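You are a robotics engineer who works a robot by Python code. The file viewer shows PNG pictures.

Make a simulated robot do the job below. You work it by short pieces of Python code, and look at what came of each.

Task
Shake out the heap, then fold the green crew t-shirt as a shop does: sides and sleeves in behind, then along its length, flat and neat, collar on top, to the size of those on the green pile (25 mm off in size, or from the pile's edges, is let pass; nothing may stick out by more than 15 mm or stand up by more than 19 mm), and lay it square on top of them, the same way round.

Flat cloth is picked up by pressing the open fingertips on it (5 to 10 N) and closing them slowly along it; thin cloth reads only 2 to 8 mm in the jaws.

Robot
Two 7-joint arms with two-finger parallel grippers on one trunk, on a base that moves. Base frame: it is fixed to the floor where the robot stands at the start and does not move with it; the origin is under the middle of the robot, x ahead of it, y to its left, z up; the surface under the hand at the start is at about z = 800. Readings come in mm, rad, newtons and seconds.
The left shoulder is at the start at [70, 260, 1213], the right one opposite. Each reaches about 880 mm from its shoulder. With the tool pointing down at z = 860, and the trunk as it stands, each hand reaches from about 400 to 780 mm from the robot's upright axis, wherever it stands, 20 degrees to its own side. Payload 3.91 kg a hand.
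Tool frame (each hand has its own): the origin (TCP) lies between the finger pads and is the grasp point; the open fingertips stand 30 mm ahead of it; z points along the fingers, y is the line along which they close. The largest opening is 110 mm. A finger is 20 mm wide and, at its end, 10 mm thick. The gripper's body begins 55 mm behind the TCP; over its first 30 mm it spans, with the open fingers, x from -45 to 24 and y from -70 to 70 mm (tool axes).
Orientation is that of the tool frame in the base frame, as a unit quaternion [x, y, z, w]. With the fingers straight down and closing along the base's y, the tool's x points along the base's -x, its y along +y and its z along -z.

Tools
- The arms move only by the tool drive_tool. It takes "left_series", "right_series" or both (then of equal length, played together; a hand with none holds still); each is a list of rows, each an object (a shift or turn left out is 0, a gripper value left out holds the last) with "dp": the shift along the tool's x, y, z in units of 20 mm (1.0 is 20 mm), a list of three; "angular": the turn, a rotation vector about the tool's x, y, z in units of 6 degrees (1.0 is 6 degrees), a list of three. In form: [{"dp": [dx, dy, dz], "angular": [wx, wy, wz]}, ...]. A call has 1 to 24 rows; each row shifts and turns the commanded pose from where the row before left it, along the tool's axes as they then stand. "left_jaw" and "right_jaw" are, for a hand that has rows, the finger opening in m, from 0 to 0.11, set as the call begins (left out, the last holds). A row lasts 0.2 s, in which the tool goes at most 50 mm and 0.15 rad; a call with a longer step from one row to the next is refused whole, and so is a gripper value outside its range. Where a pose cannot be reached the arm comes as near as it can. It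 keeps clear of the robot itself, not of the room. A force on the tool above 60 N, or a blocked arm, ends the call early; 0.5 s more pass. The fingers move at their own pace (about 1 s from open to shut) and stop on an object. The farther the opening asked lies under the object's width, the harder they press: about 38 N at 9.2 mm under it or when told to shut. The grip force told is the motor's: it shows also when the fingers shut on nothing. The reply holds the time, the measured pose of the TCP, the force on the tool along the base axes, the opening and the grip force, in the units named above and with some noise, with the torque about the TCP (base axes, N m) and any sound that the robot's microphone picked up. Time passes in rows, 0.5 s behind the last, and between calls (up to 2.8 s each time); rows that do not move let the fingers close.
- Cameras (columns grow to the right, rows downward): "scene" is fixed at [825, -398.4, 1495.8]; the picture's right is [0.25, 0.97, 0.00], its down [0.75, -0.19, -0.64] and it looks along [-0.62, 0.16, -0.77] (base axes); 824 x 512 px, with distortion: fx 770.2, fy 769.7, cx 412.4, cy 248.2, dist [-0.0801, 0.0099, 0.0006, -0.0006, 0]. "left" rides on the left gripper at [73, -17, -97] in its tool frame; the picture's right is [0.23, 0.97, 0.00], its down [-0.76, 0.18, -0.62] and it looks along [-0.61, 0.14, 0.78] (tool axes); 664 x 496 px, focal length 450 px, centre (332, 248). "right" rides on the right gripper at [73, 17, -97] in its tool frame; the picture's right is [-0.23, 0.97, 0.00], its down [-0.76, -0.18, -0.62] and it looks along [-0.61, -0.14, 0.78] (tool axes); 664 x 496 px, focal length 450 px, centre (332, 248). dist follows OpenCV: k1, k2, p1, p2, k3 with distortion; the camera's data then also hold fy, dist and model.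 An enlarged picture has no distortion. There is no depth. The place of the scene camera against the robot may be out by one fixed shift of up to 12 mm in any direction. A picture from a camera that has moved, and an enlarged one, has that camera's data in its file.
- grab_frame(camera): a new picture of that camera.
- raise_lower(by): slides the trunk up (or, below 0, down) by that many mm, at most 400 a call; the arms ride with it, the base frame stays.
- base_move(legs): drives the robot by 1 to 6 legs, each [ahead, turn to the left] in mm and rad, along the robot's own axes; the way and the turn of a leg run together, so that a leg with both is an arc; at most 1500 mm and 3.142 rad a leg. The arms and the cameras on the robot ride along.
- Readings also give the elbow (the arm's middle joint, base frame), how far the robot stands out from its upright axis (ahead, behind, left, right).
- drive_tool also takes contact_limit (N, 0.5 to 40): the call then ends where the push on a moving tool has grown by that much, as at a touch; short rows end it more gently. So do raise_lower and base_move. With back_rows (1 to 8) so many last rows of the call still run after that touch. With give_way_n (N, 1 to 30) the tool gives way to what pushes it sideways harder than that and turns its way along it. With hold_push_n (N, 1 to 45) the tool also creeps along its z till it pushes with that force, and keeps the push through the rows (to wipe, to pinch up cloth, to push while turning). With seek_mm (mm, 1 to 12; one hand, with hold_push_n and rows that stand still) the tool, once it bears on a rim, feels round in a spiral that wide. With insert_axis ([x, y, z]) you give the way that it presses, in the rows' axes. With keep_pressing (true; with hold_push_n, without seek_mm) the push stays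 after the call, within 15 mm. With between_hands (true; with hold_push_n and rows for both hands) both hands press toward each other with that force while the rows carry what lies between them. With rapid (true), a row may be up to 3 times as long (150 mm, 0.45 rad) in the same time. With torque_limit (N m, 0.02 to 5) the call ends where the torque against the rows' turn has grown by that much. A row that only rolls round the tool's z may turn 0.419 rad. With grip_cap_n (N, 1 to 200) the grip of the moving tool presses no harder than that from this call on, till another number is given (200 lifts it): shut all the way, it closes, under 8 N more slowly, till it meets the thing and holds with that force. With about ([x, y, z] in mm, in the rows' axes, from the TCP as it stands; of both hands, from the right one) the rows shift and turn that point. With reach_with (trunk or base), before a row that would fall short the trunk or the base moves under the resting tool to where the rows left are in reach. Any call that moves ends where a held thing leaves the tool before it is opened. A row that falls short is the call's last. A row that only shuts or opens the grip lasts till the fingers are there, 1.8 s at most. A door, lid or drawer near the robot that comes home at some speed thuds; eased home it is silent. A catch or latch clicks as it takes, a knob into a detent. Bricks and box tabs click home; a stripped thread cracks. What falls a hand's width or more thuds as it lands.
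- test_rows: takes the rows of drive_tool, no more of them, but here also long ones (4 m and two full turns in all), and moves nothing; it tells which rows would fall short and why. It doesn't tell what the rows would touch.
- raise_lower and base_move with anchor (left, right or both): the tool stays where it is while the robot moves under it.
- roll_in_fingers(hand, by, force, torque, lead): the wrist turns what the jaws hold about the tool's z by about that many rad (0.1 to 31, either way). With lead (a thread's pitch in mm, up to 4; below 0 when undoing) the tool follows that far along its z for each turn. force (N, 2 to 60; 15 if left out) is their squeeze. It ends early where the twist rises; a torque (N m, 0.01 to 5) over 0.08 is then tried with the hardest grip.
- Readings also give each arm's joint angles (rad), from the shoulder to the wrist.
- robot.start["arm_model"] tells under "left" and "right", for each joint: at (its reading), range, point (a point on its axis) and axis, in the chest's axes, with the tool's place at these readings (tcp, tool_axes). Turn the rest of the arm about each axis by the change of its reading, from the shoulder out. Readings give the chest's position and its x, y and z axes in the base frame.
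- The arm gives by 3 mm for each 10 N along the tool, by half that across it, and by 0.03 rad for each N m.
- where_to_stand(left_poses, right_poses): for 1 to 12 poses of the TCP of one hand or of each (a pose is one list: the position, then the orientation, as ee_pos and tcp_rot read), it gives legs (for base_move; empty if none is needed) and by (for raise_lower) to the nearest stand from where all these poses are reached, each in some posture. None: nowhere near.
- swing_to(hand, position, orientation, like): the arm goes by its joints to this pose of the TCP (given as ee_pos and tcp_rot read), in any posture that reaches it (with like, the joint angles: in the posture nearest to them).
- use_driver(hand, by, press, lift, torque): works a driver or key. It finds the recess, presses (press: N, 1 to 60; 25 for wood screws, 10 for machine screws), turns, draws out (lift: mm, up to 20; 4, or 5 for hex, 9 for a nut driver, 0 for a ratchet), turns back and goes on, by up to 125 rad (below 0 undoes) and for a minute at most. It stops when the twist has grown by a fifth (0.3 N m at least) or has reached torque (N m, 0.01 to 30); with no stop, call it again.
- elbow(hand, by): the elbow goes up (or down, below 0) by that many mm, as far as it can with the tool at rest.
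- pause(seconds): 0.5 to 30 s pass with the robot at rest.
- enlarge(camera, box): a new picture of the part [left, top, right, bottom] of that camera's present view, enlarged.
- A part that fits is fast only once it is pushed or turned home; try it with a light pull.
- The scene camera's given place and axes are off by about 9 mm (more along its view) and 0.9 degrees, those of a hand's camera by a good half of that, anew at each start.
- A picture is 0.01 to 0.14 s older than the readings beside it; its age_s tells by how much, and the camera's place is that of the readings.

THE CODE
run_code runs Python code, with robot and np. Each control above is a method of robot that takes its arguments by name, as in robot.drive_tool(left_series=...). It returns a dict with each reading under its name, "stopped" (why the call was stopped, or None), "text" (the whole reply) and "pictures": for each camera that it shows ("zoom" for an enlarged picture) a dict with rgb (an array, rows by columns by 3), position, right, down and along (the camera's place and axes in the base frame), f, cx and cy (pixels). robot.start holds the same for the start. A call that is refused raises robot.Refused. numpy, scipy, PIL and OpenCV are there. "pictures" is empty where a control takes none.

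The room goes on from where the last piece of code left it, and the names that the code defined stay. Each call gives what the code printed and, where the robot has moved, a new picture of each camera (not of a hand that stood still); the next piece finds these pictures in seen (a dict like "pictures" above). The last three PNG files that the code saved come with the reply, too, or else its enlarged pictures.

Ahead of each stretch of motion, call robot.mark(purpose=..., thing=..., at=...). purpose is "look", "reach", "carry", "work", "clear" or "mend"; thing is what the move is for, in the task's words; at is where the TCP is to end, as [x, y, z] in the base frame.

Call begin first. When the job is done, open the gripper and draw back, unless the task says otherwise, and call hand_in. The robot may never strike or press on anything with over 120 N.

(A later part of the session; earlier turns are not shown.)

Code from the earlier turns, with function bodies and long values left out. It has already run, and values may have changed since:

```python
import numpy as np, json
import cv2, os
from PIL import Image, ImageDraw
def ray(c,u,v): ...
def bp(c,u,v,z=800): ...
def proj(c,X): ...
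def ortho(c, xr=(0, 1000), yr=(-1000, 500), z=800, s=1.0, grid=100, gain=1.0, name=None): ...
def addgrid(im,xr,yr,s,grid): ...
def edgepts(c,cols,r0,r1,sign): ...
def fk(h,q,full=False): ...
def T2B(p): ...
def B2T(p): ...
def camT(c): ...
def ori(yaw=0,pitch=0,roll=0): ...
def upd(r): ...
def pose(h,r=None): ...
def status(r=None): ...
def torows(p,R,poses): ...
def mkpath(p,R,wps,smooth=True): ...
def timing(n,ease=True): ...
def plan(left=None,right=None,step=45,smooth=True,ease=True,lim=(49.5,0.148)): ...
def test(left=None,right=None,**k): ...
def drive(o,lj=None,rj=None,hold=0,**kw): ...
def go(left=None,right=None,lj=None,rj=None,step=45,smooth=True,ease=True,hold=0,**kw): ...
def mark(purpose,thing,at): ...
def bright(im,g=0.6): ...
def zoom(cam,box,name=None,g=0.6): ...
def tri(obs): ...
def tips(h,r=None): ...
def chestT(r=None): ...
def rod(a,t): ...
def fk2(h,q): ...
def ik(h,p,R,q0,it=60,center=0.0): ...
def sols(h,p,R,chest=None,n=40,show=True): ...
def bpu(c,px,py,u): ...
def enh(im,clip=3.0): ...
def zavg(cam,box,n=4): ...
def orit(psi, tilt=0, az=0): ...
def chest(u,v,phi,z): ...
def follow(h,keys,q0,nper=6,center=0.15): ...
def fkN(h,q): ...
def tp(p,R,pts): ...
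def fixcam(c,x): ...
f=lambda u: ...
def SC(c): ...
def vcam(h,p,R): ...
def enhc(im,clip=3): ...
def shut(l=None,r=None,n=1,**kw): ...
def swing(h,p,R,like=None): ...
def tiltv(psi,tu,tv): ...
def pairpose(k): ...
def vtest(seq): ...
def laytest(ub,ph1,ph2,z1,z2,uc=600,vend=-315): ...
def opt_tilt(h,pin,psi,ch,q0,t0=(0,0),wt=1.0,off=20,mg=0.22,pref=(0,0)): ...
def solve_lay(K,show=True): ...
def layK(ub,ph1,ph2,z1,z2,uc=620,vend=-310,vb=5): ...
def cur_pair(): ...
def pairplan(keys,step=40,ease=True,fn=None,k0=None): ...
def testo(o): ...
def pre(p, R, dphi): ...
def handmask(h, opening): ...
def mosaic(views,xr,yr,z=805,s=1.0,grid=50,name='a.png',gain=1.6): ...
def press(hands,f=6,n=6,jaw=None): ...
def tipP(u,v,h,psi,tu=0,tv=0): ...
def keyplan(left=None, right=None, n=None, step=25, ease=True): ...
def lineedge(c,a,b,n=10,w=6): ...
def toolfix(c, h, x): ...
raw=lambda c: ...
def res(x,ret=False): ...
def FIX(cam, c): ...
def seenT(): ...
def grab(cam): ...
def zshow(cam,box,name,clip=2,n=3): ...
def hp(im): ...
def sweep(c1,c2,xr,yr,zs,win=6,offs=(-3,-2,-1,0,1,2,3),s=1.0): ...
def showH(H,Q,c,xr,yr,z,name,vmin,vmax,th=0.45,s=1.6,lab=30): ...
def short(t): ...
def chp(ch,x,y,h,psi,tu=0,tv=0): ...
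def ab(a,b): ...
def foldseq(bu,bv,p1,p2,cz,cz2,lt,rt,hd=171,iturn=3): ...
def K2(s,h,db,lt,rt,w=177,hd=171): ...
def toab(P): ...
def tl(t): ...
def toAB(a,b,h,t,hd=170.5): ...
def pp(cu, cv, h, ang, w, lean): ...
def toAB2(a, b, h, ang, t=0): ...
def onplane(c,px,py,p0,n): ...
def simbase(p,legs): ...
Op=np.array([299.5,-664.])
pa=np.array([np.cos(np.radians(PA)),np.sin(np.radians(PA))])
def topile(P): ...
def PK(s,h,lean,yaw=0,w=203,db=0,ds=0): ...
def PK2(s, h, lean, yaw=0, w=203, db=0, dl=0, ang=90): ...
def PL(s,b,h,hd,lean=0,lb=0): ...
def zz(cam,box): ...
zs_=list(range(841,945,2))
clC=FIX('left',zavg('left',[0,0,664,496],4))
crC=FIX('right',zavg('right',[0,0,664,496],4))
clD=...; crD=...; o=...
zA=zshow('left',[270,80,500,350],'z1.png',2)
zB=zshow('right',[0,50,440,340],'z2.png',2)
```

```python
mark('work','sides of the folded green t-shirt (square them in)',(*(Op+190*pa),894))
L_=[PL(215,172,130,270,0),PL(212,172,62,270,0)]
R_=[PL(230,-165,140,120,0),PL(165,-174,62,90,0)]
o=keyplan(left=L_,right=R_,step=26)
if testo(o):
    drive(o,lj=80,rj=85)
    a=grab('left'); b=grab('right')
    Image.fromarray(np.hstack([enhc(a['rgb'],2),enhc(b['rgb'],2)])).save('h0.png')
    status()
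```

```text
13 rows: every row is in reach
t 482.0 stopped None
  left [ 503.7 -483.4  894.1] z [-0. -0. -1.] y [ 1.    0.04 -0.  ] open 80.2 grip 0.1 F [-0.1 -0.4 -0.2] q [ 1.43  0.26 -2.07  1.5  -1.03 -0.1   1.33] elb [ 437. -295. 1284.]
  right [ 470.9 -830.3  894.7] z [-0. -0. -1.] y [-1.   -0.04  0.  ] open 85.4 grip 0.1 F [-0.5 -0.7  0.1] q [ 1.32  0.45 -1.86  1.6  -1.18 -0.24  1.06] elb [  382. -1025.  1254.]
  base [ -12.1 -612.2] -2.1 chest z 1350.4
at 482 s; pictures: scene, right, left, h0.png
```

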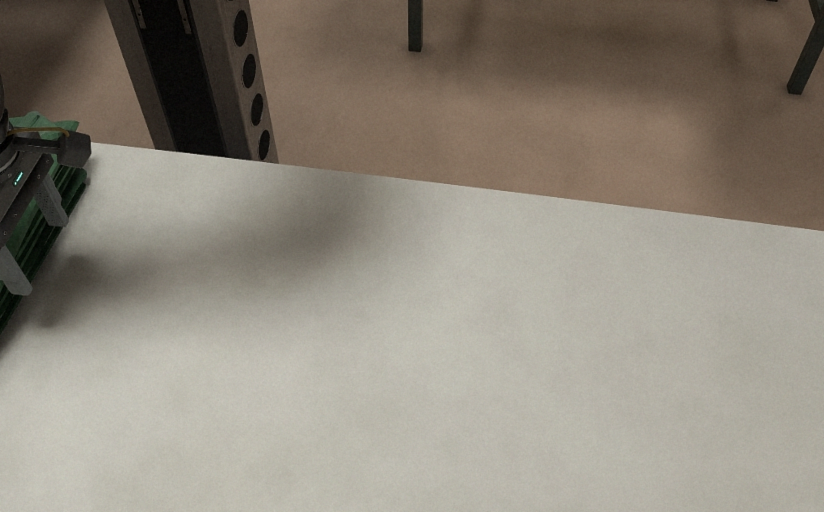

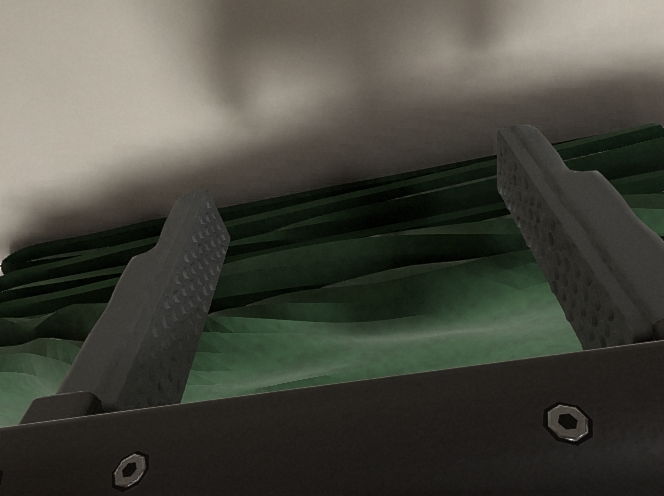

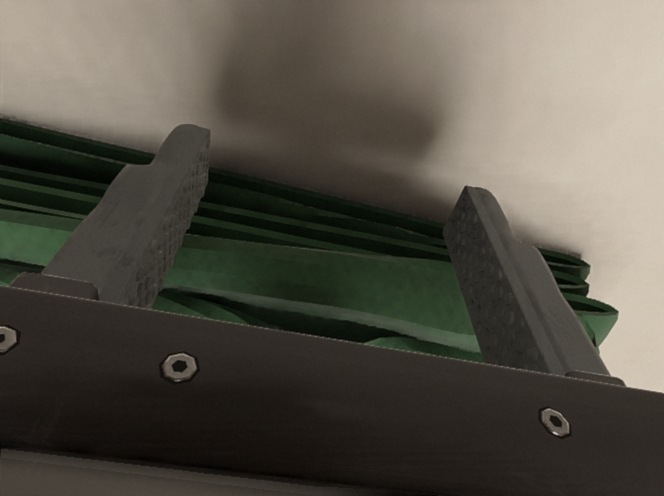

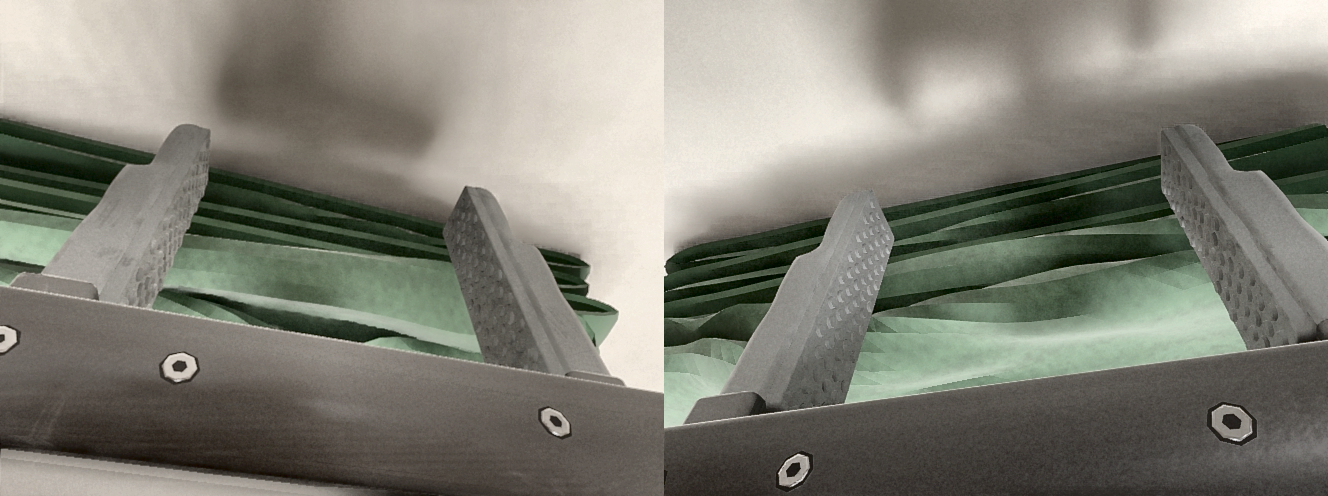

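```python
o=keyplan(left=[PL(212,138,62,270,0)],right=[PL(165,-139,62,90,0)],step=8)
drive(o,contact_limit=6)
status()
a=grab('left'); b=grab('right')
Image.fromarray(np.hstack([enhc(a['rgb'],2),enhc(b['rgb'],2)])).save('h0.png')
o=keyplan(left=[PL(212,160,66,270,0),PL(205,160,130,270,0),PL(180,110,230,270,0,-10)],right=[PL(165,-161,66,90,0),PL(168,-161,130,90,0),PL(175,-110,230,90,0,10)],step=24)
if testo(o):
    drive(o,lj=105,rj=105)
    clD=FIX('left',zavg('left',[0,0,664,496],4)); crD=FIX('right',zavg('right',[0,0,664,496],4))
    Image.fromarray(np.hstack([enhc(clD['rgb'],2),enhc(crD['rgb'],2)])).save('h.png')
    mosaic([(crD,'right',105),(clD,'left',105)],(250,720),(-850,-450),z=885,s=2,name='m.png');
    print(topile(clD['position']),topile(crD['position']))
```

```text
t 483.8 stopped None
  left [ 505.8 -517.1  894. ] z [-0. -0. -1.] y [ 1.    0.04 -0.  ] open 80.2 grip 0.1 F [0.2 0.6 0.3] q [ 1.42  0.18 -2.05  1.44 -1.05 -0.08  1.35] elb [ 440. -326. 1279.]
  right [ 470.6 -795.6  893.6] z [-0.   -0.01 -1.  ] y [-1.   -0.04  0.  ] open 85.2 grip 0.0 F [-0.2 -1.4  0.5] q [ 1.32  0.36 -1.88  1.58 -1.18 -0.23  1.13] elb [ 394. -995. 1253.]
  base [ -12.1 -612.2] -2.1 chest z 1349.9
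11 rows: every row is in reach
[159. 203.] [ 164. -204.]
at 487 s; pictures: scene, right, left, h0.png, h.png, m.png
```

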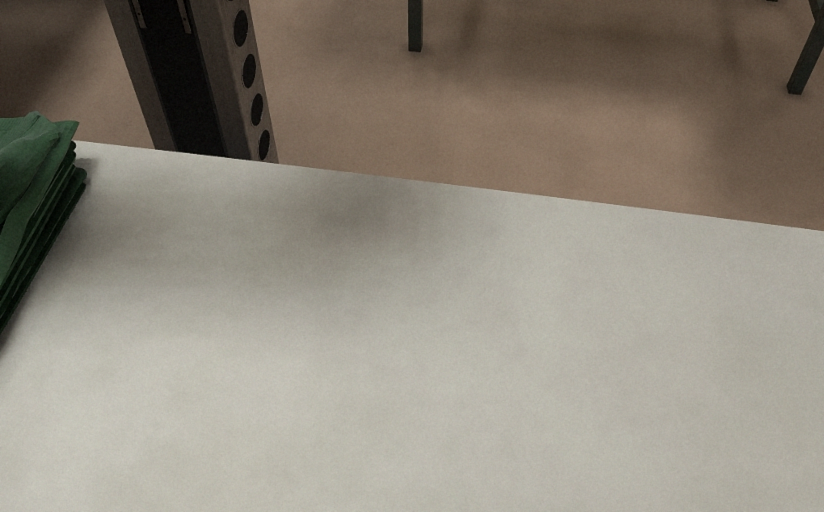

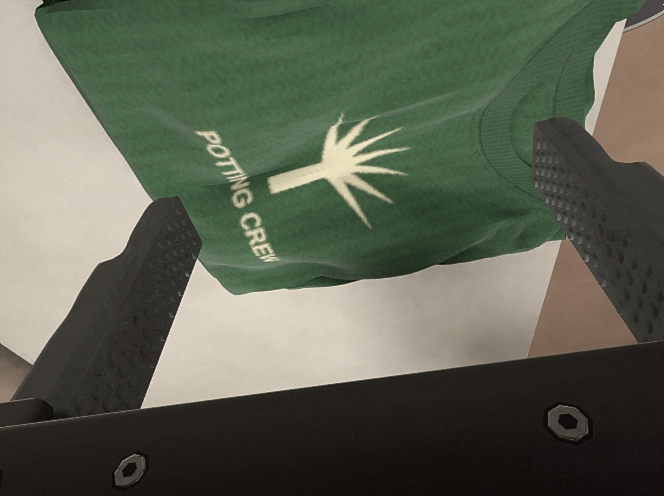

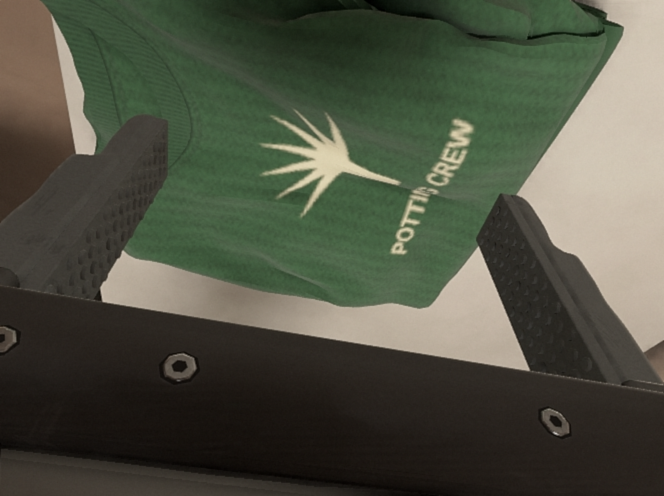

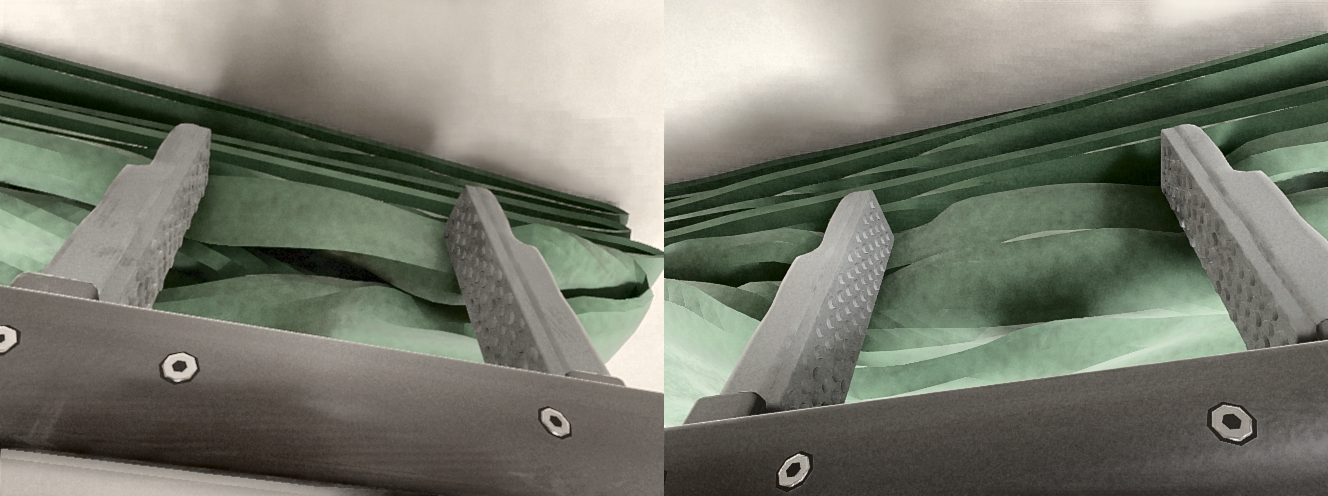

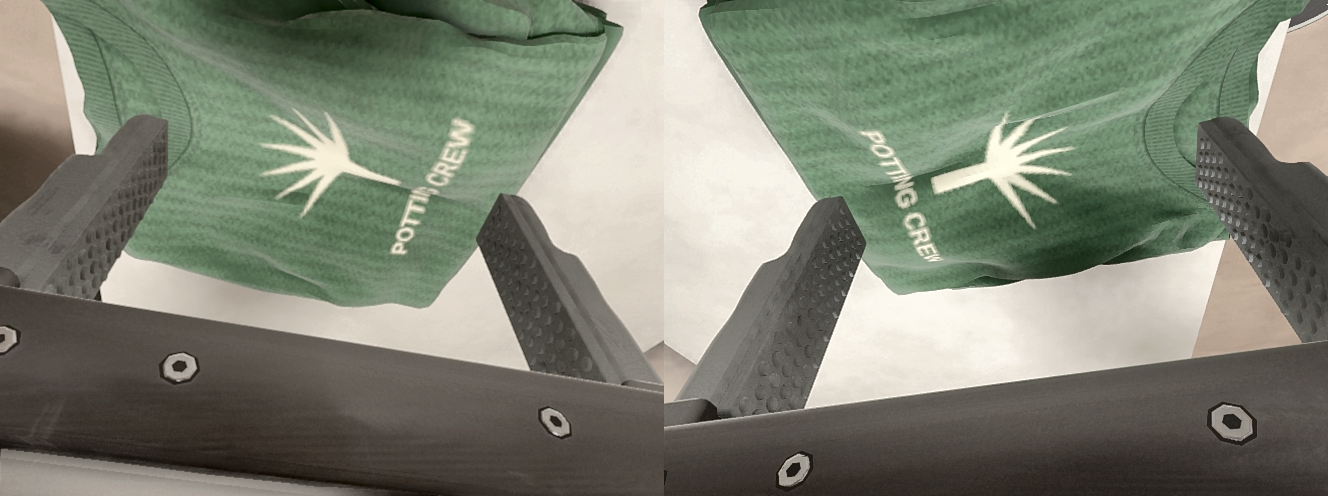

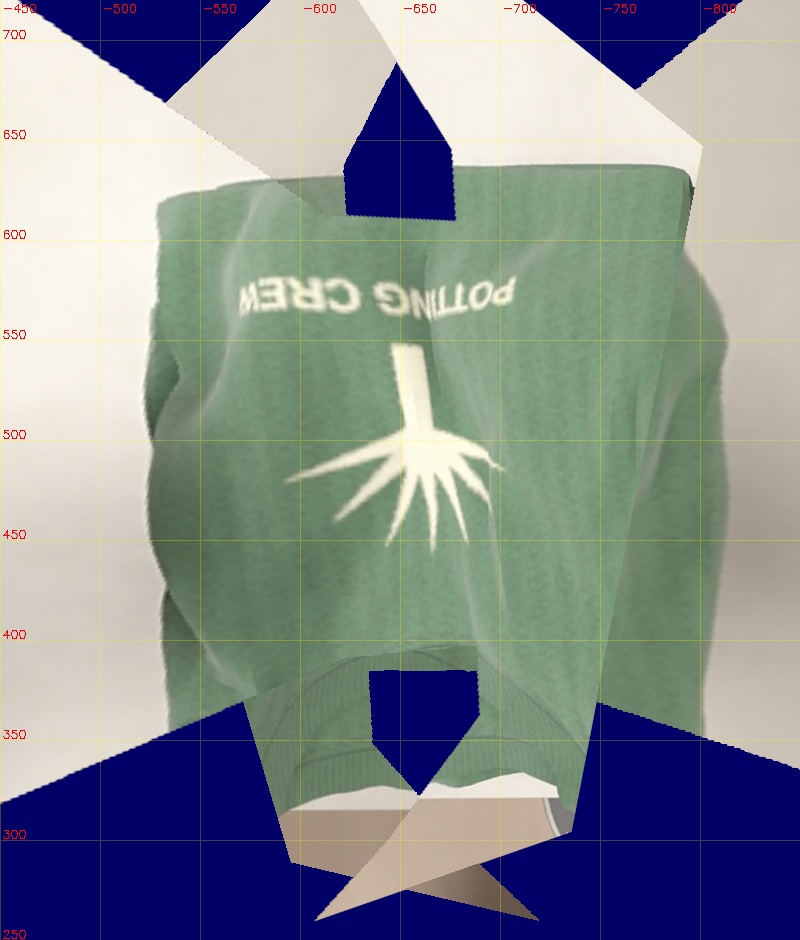

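```python
status()
```

```text
t 486.9 stopped None
  left [ 473.9 -542.1 1061.7] z [ 0.01 -0.17 -0.99] y [1.   0.04 0.  ] open 105.2 grip 0.0 F [-0.1 -0.4 -0.5] q [ 1.68  0.34 -1.84  1.88 -1.14  0.01  1.62] elb [ 437. -271. 1383.]
  right [ 478.6 -773.4 1062.2] z [-0.01  0.18 -0.98] y [-1.   -0.05 -0.  ] open 105.4 grip 0.0 F [ 0.  -0.3 -0.1] q [ 1.65  0.48 -1.8   1.85 -1.19  0.06  1.3 ] elb [  392. -1034.  1374.]
  base [ -12.1 -612.2] -2.1 chest z 1352.5
at 487 s; pictures: none, as the robot has not moved
```

```python
cl=grab('left'); cr=grab('right'); cs=grab('scene')
Image.fromarray(np.hstack([enhc(cl['rgb'],2),enhc(cr['rgb'],2)])).save('a.png')
Image.fromarray(cs['rgb']).save('b.png')
mosaic([(cl,'left',105),(cr,'right',105)],(250,720),(-870,-450),z=885,s=2,name='c.png')
print(cl['position'],cr['position'],topile(cl['position']),topile(cr['position']))
```

```text
[ 450.24658257 -454.32107706 1146.47028918] [ 472.34410121 -860.63914358 1139.24300852] [159. 203.] [ 164. -204.]
at 487 s; pictures: a.png, b.png, c.png
```

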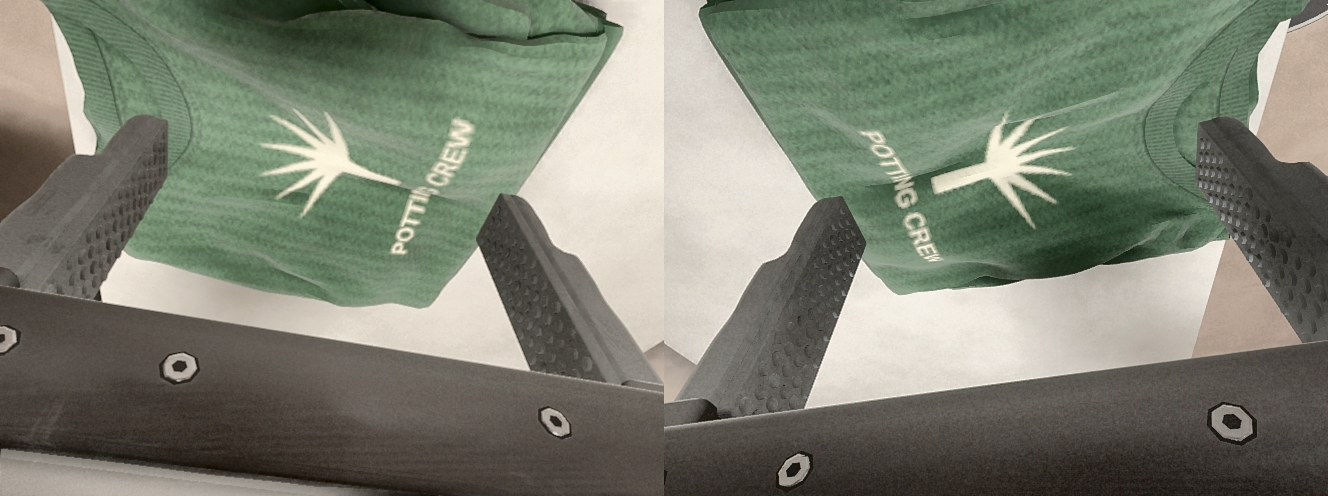

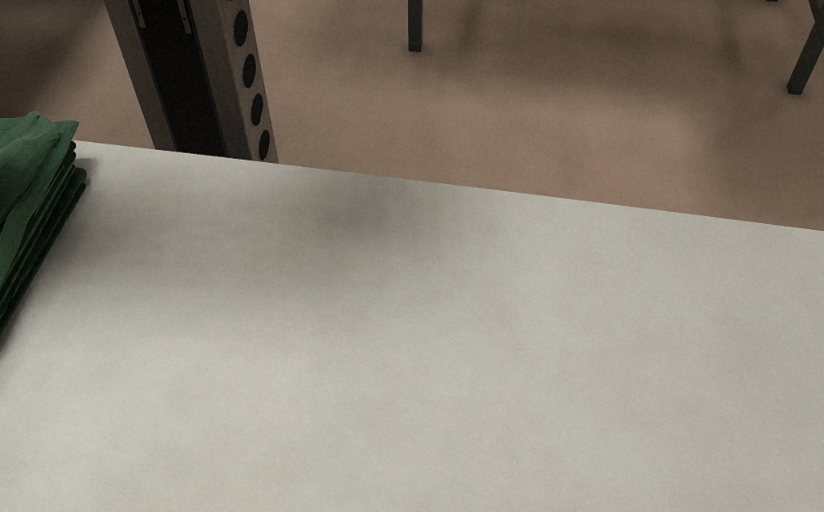

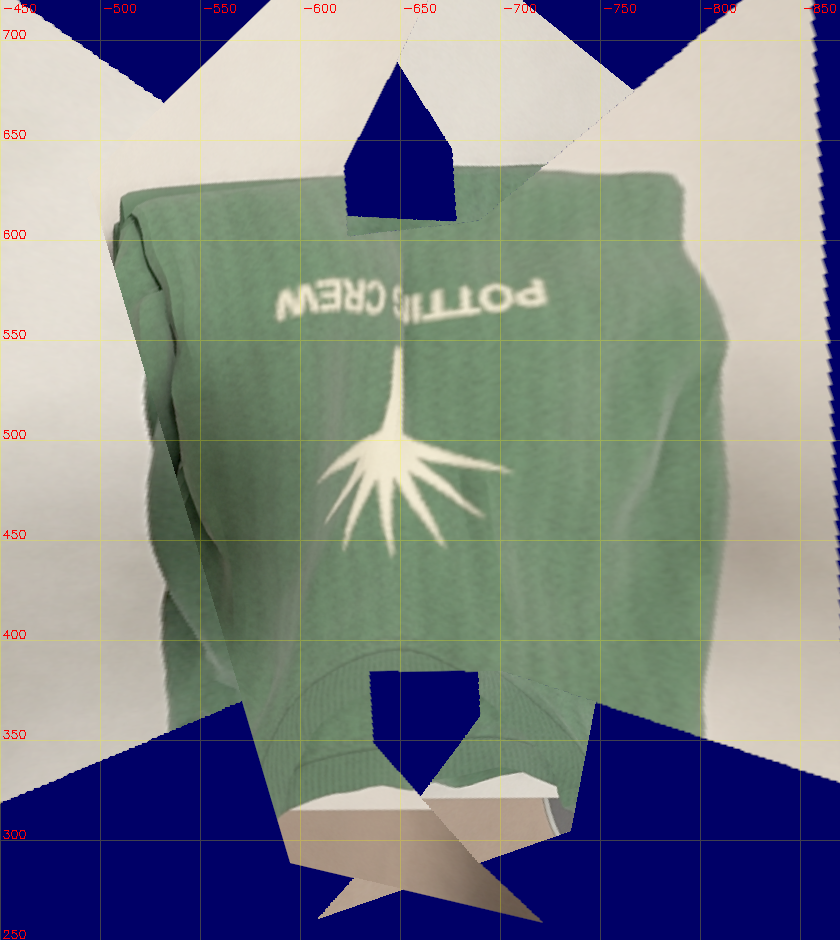

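```python
zl=zz('left',[40,0,664,330]); zr=zz('right',[20,0,640,330])
Image.fromarray(np.vstack([cv2.resize(enhc(zl['rgb'],2),None,fx=1.5,fy=1.5),cv2.resize(enhc(zr['rgb'],2),(int(zl['rgb'].shape[1]*1.5),int(zl['rgb'].shape[0]*1.5)))])).save('a.png')
ur=(290,660); vr=(-830,-490); zs_=np.arange(850,935,1.5)
H,Q=sweep(zl,zr,ur,vr,zs_,win=6)
showH(H-56,Q,zl,ur,vr,890,'b.png',801,871,th=0.35,s=1.9,lab=22)
print(zl['rgb'].shape)
```

```text
offset -1 score 0.43 parallax 1.62
(496, 664, 3)
at 487 s; pictures: a.png, b.png
```

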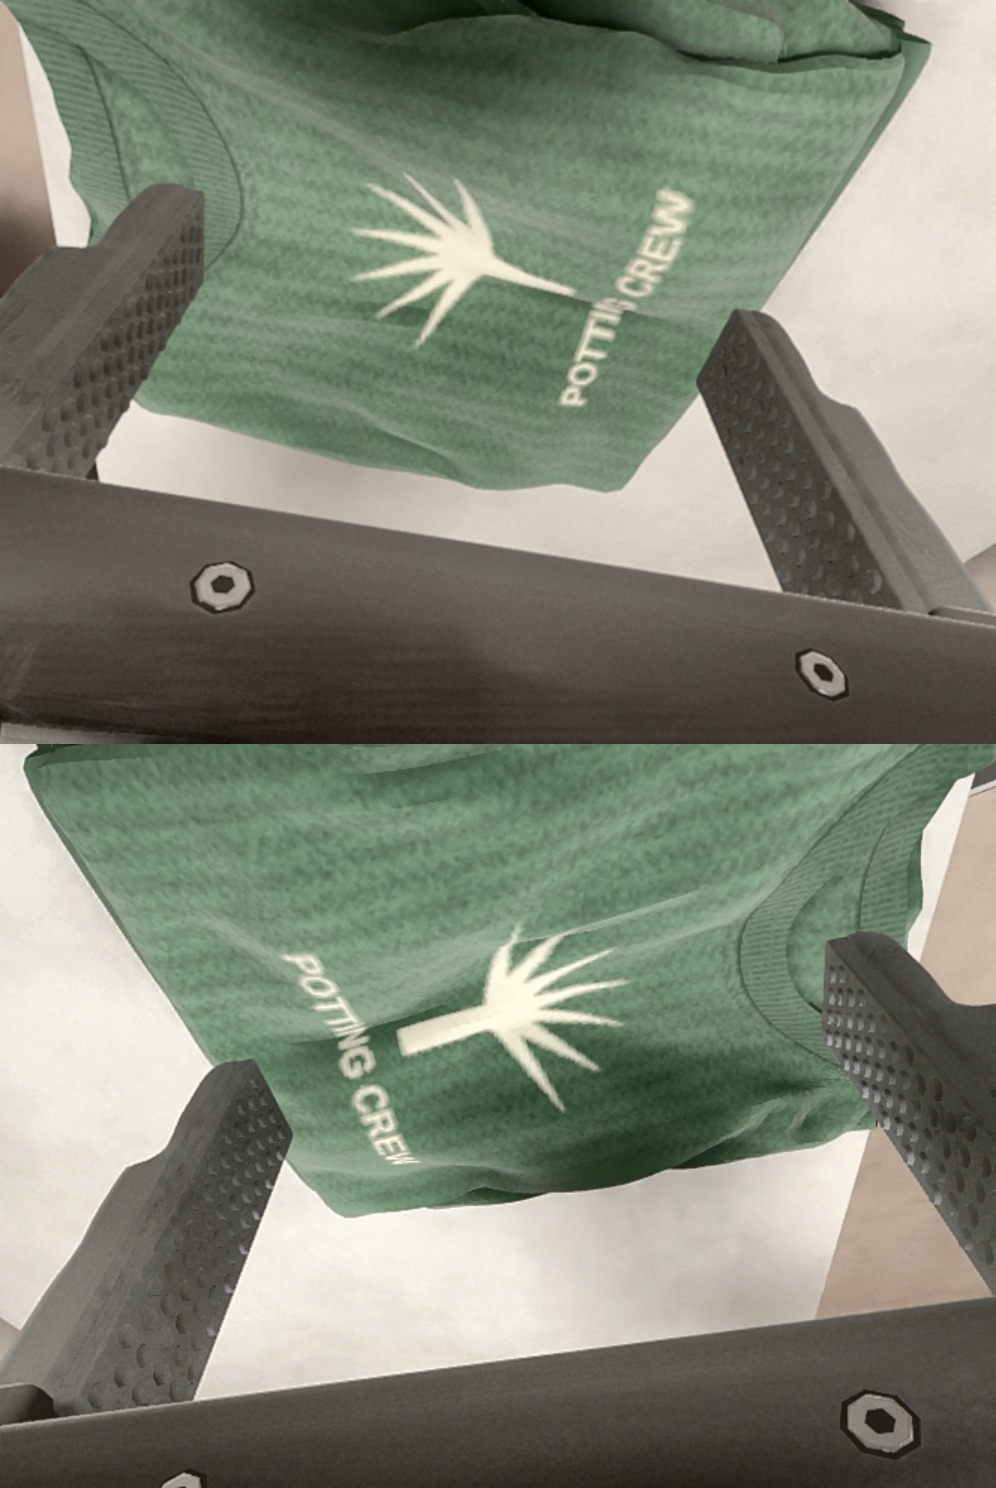

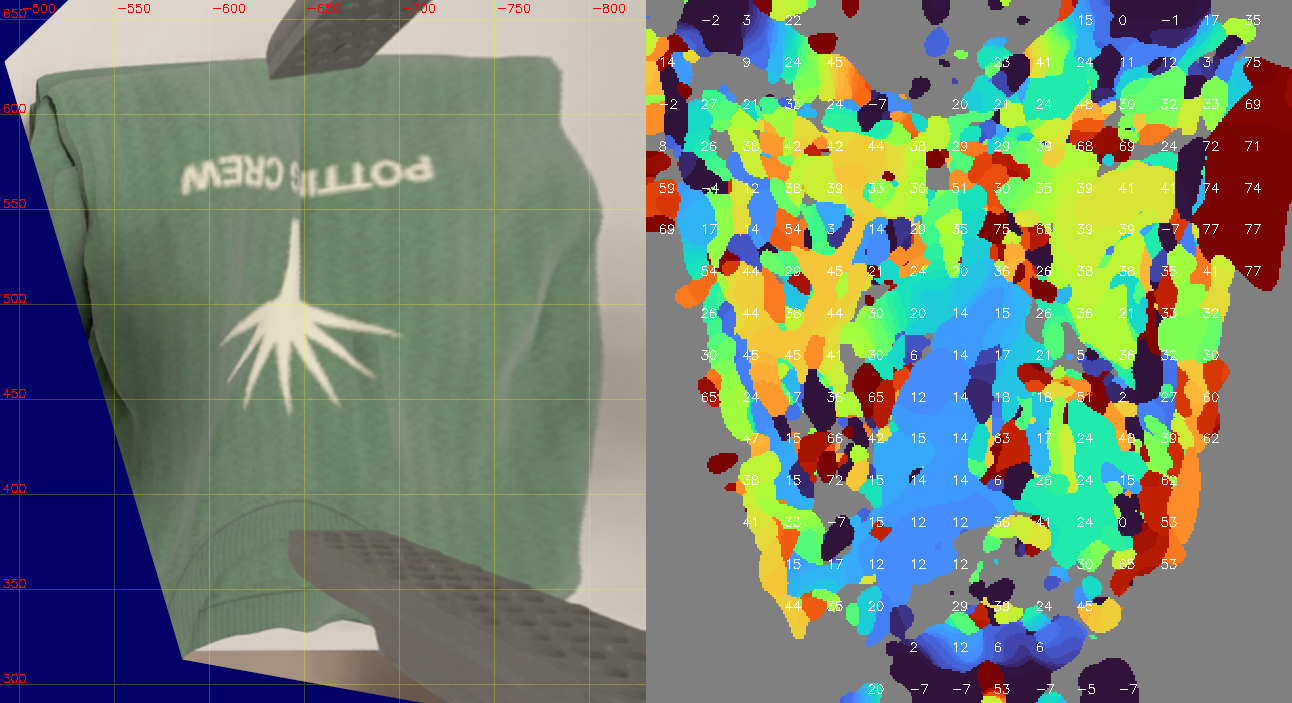

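```python
o=keyplan(left=[PL(130,145,250,270,0,0)],right=[PL(130,-145,250,90,0,0)],step=22)
if testo(o):
    mark('look','side edges of the folded green t-shirt',tipP(*PL(130,145,250,270))[0])
    drive(o); status()
    cl1=zz('left',[0,0,664,496]); cr1=zz('right',[0,0,664,496])
    Image.fromarray(np.hstack([enhc(cl1['rgb'],2),enhc(cr1['rgb'],2)])).save('a.png')
    mosaic([(cl1,'left',105)],(250,720),(-870,-450),z=875,s=2,name='b.png')
    mosaic([(cr1,'right',105)],(250,720),(-870,-450),z=875,s=2,name='c.png')
```

```text
3 rows: every row is in reach
t 488.0 stopped None
  left [ 423.2 -513.6 1081.7] z [ 0.  0. -1.] y [1.   0.05 0.  ] open 105.2 grip 0.1 F [-0.7 -0.8 -0.2] q [ 1.82  0.28 -1.93  2.08 -1.21  0.07  1.86] elb [ 434. -294. 1430.]
  right [ 434.7 -803.5 1081.9] z [ 0.01 -0.   -1.  ] y [-1.   -0.04 -0.01] open 105.4 grip 0.0 F [-0.4 -0.6  0.2] q [ 1.83  0.43 -1.97  2.07 -1.2   0.06  1.52] elb [  389. -1020.  1430.]
  base [ -12.1 -612.2] -2.1 chest z 1349.5
at 488 s; pictures: scene, right, left, a.png, b.png, c.png
```

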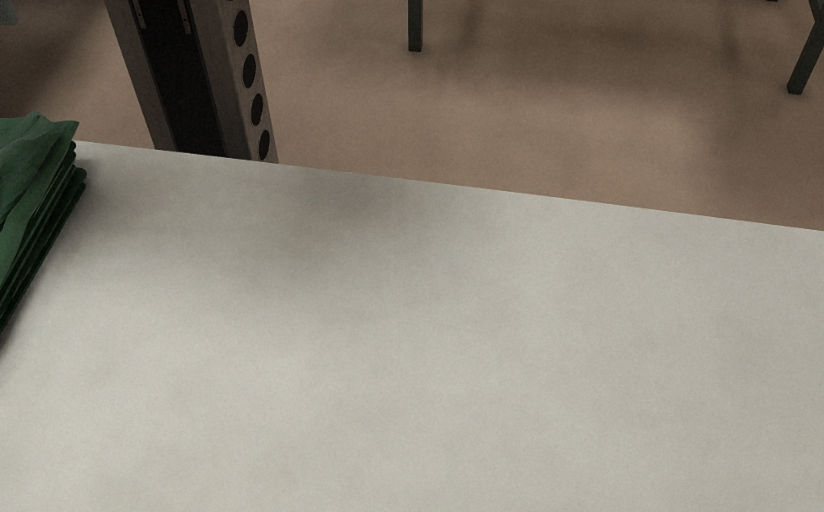

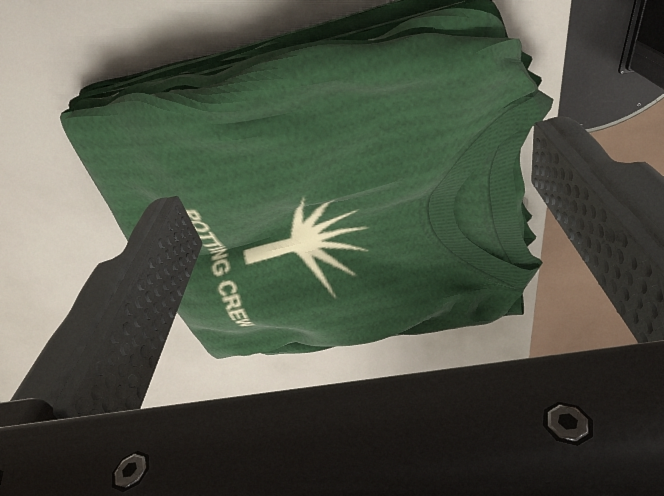

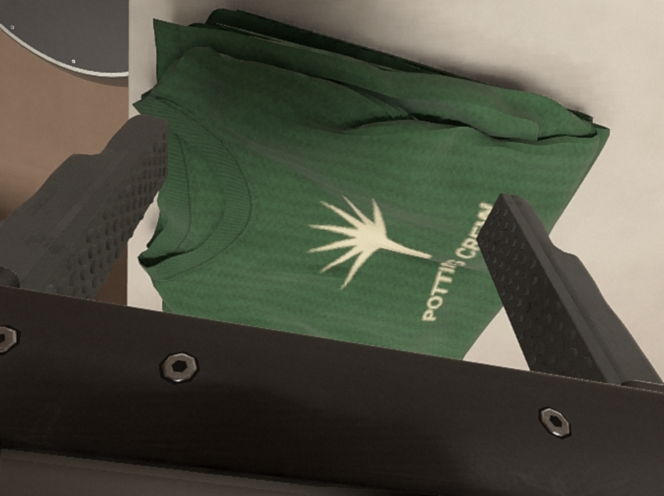

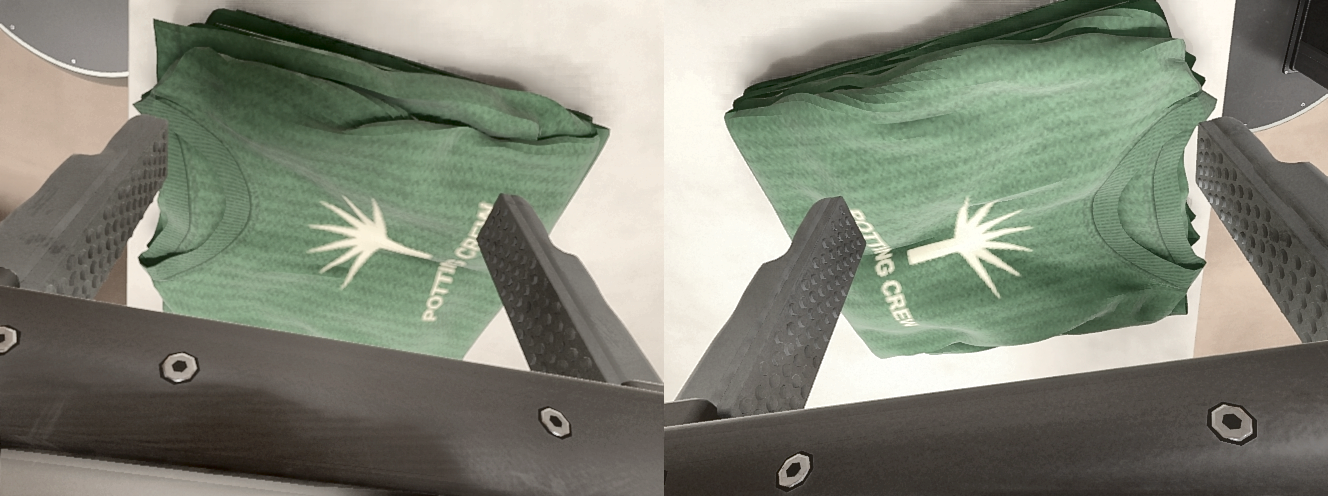

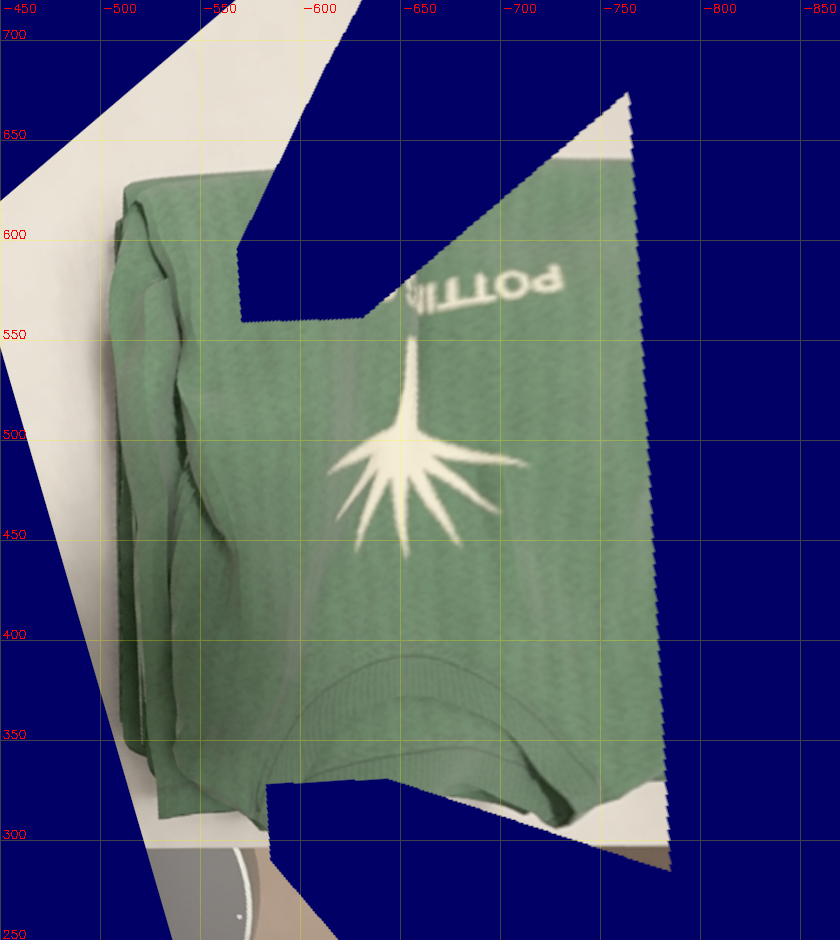

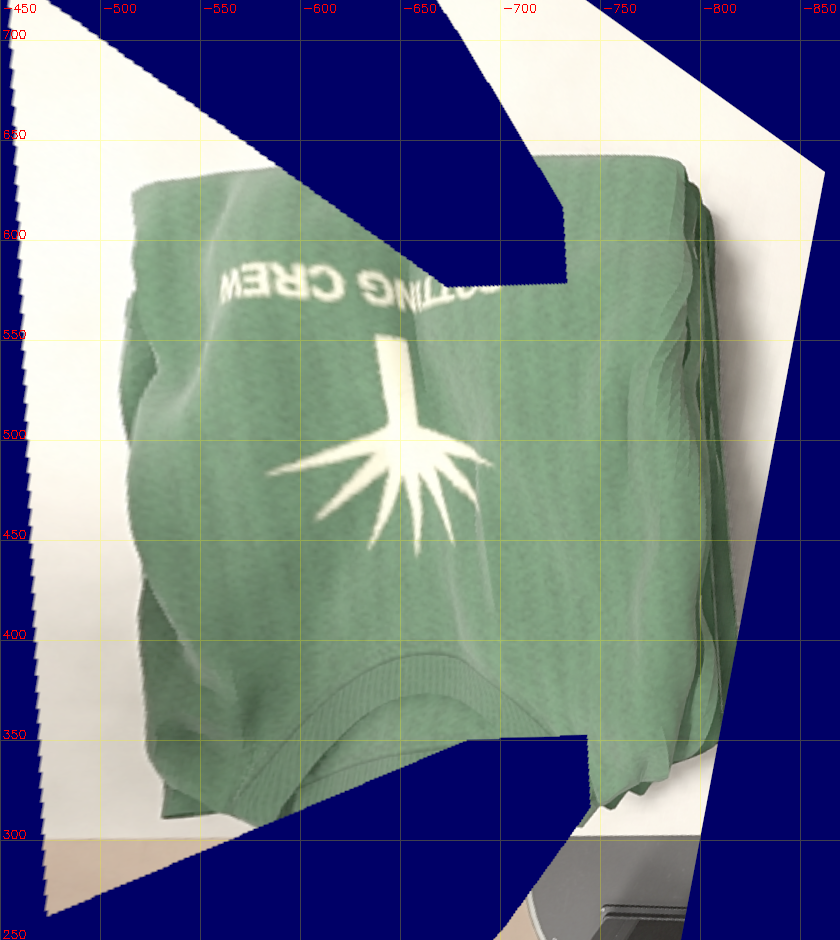

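```python
LA1=zz('left',[120,0,400,210]); LB1=zz('left',[350,20,630,230]); RA1=zz('right',[290,0,570,210]); RB1=zz('right',[50,10,330,220])
o=keyplan(left=[PL(230,150,250,270,0,0)],right=[PL(230,-150,250,90,0,0)],step=22)
if testo(o):
    mark('look','side edges of the folded green t-shirt',tipP(*PL(230,150,250,270))[0])
    drive(o); status()
    cl2=zz('left',[0,0,664,496]); cr2=zz('right',[0,0,664,496])
    Image.fromarray(np.vstack([np.hstack([enhc(LA1['rgb'],3),enhc(LB1['rgb'],3)]),np.hstack([enhc(RB1['rgb'],3),enhc(RA1['rgb'],3)])])).save('a.png')
    ur=(290,660); vr=(-830,-490); zs_=np.arange(830,935,1.0)
    HL,QL=sweep(cl1,cl2,ur,vr,zs_,win=5); showH(HL-56,QL,cl2,ur,vr,890,'b.png',801,871,s=1.9,lab=22)
    HR,QR=sweep(cr1,cr2,ur,vr,zs_,win=5); showH(HR-56,QR,cr2,ur,vr,890,'c.png',801,871,s=1.9,lab=22)
```

```text
5 rows: every row is in reach
t 489.5 stopped None
  left [ 523.6 -504.6 1081.3] z [-0.01  0.   -1.  ] y [ 1.    0.04 -0.01] open 105.2 grip 0.1 F [-0.3 -0.6 -0.3] q [ 1.8   0.26 -1.97  1.67 -1.21  0.2   1.47] elb [ 437. -298. 1423.]
  right [ 536.1 -803.2 1080.9] z [-0.01 -0.   -1.  ] y [-1.   -0.04  0.01] open 105.4 grip 0.1 F [-0.1 -0.4  0.1] q [ 1.81  0.33 -2.02  1.61 -1.19  0.22  1.18] elb [ 403. -983. 1425.]
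  base [ -12.1 -612.2] -2.1 chest z 1349.9
offset 0 score 0.65 parallax 0.34
offset 0 score 0.72 parallax 0.35
at 490 s; pictures: scene, right, left, a.png, b.png, c.png
```

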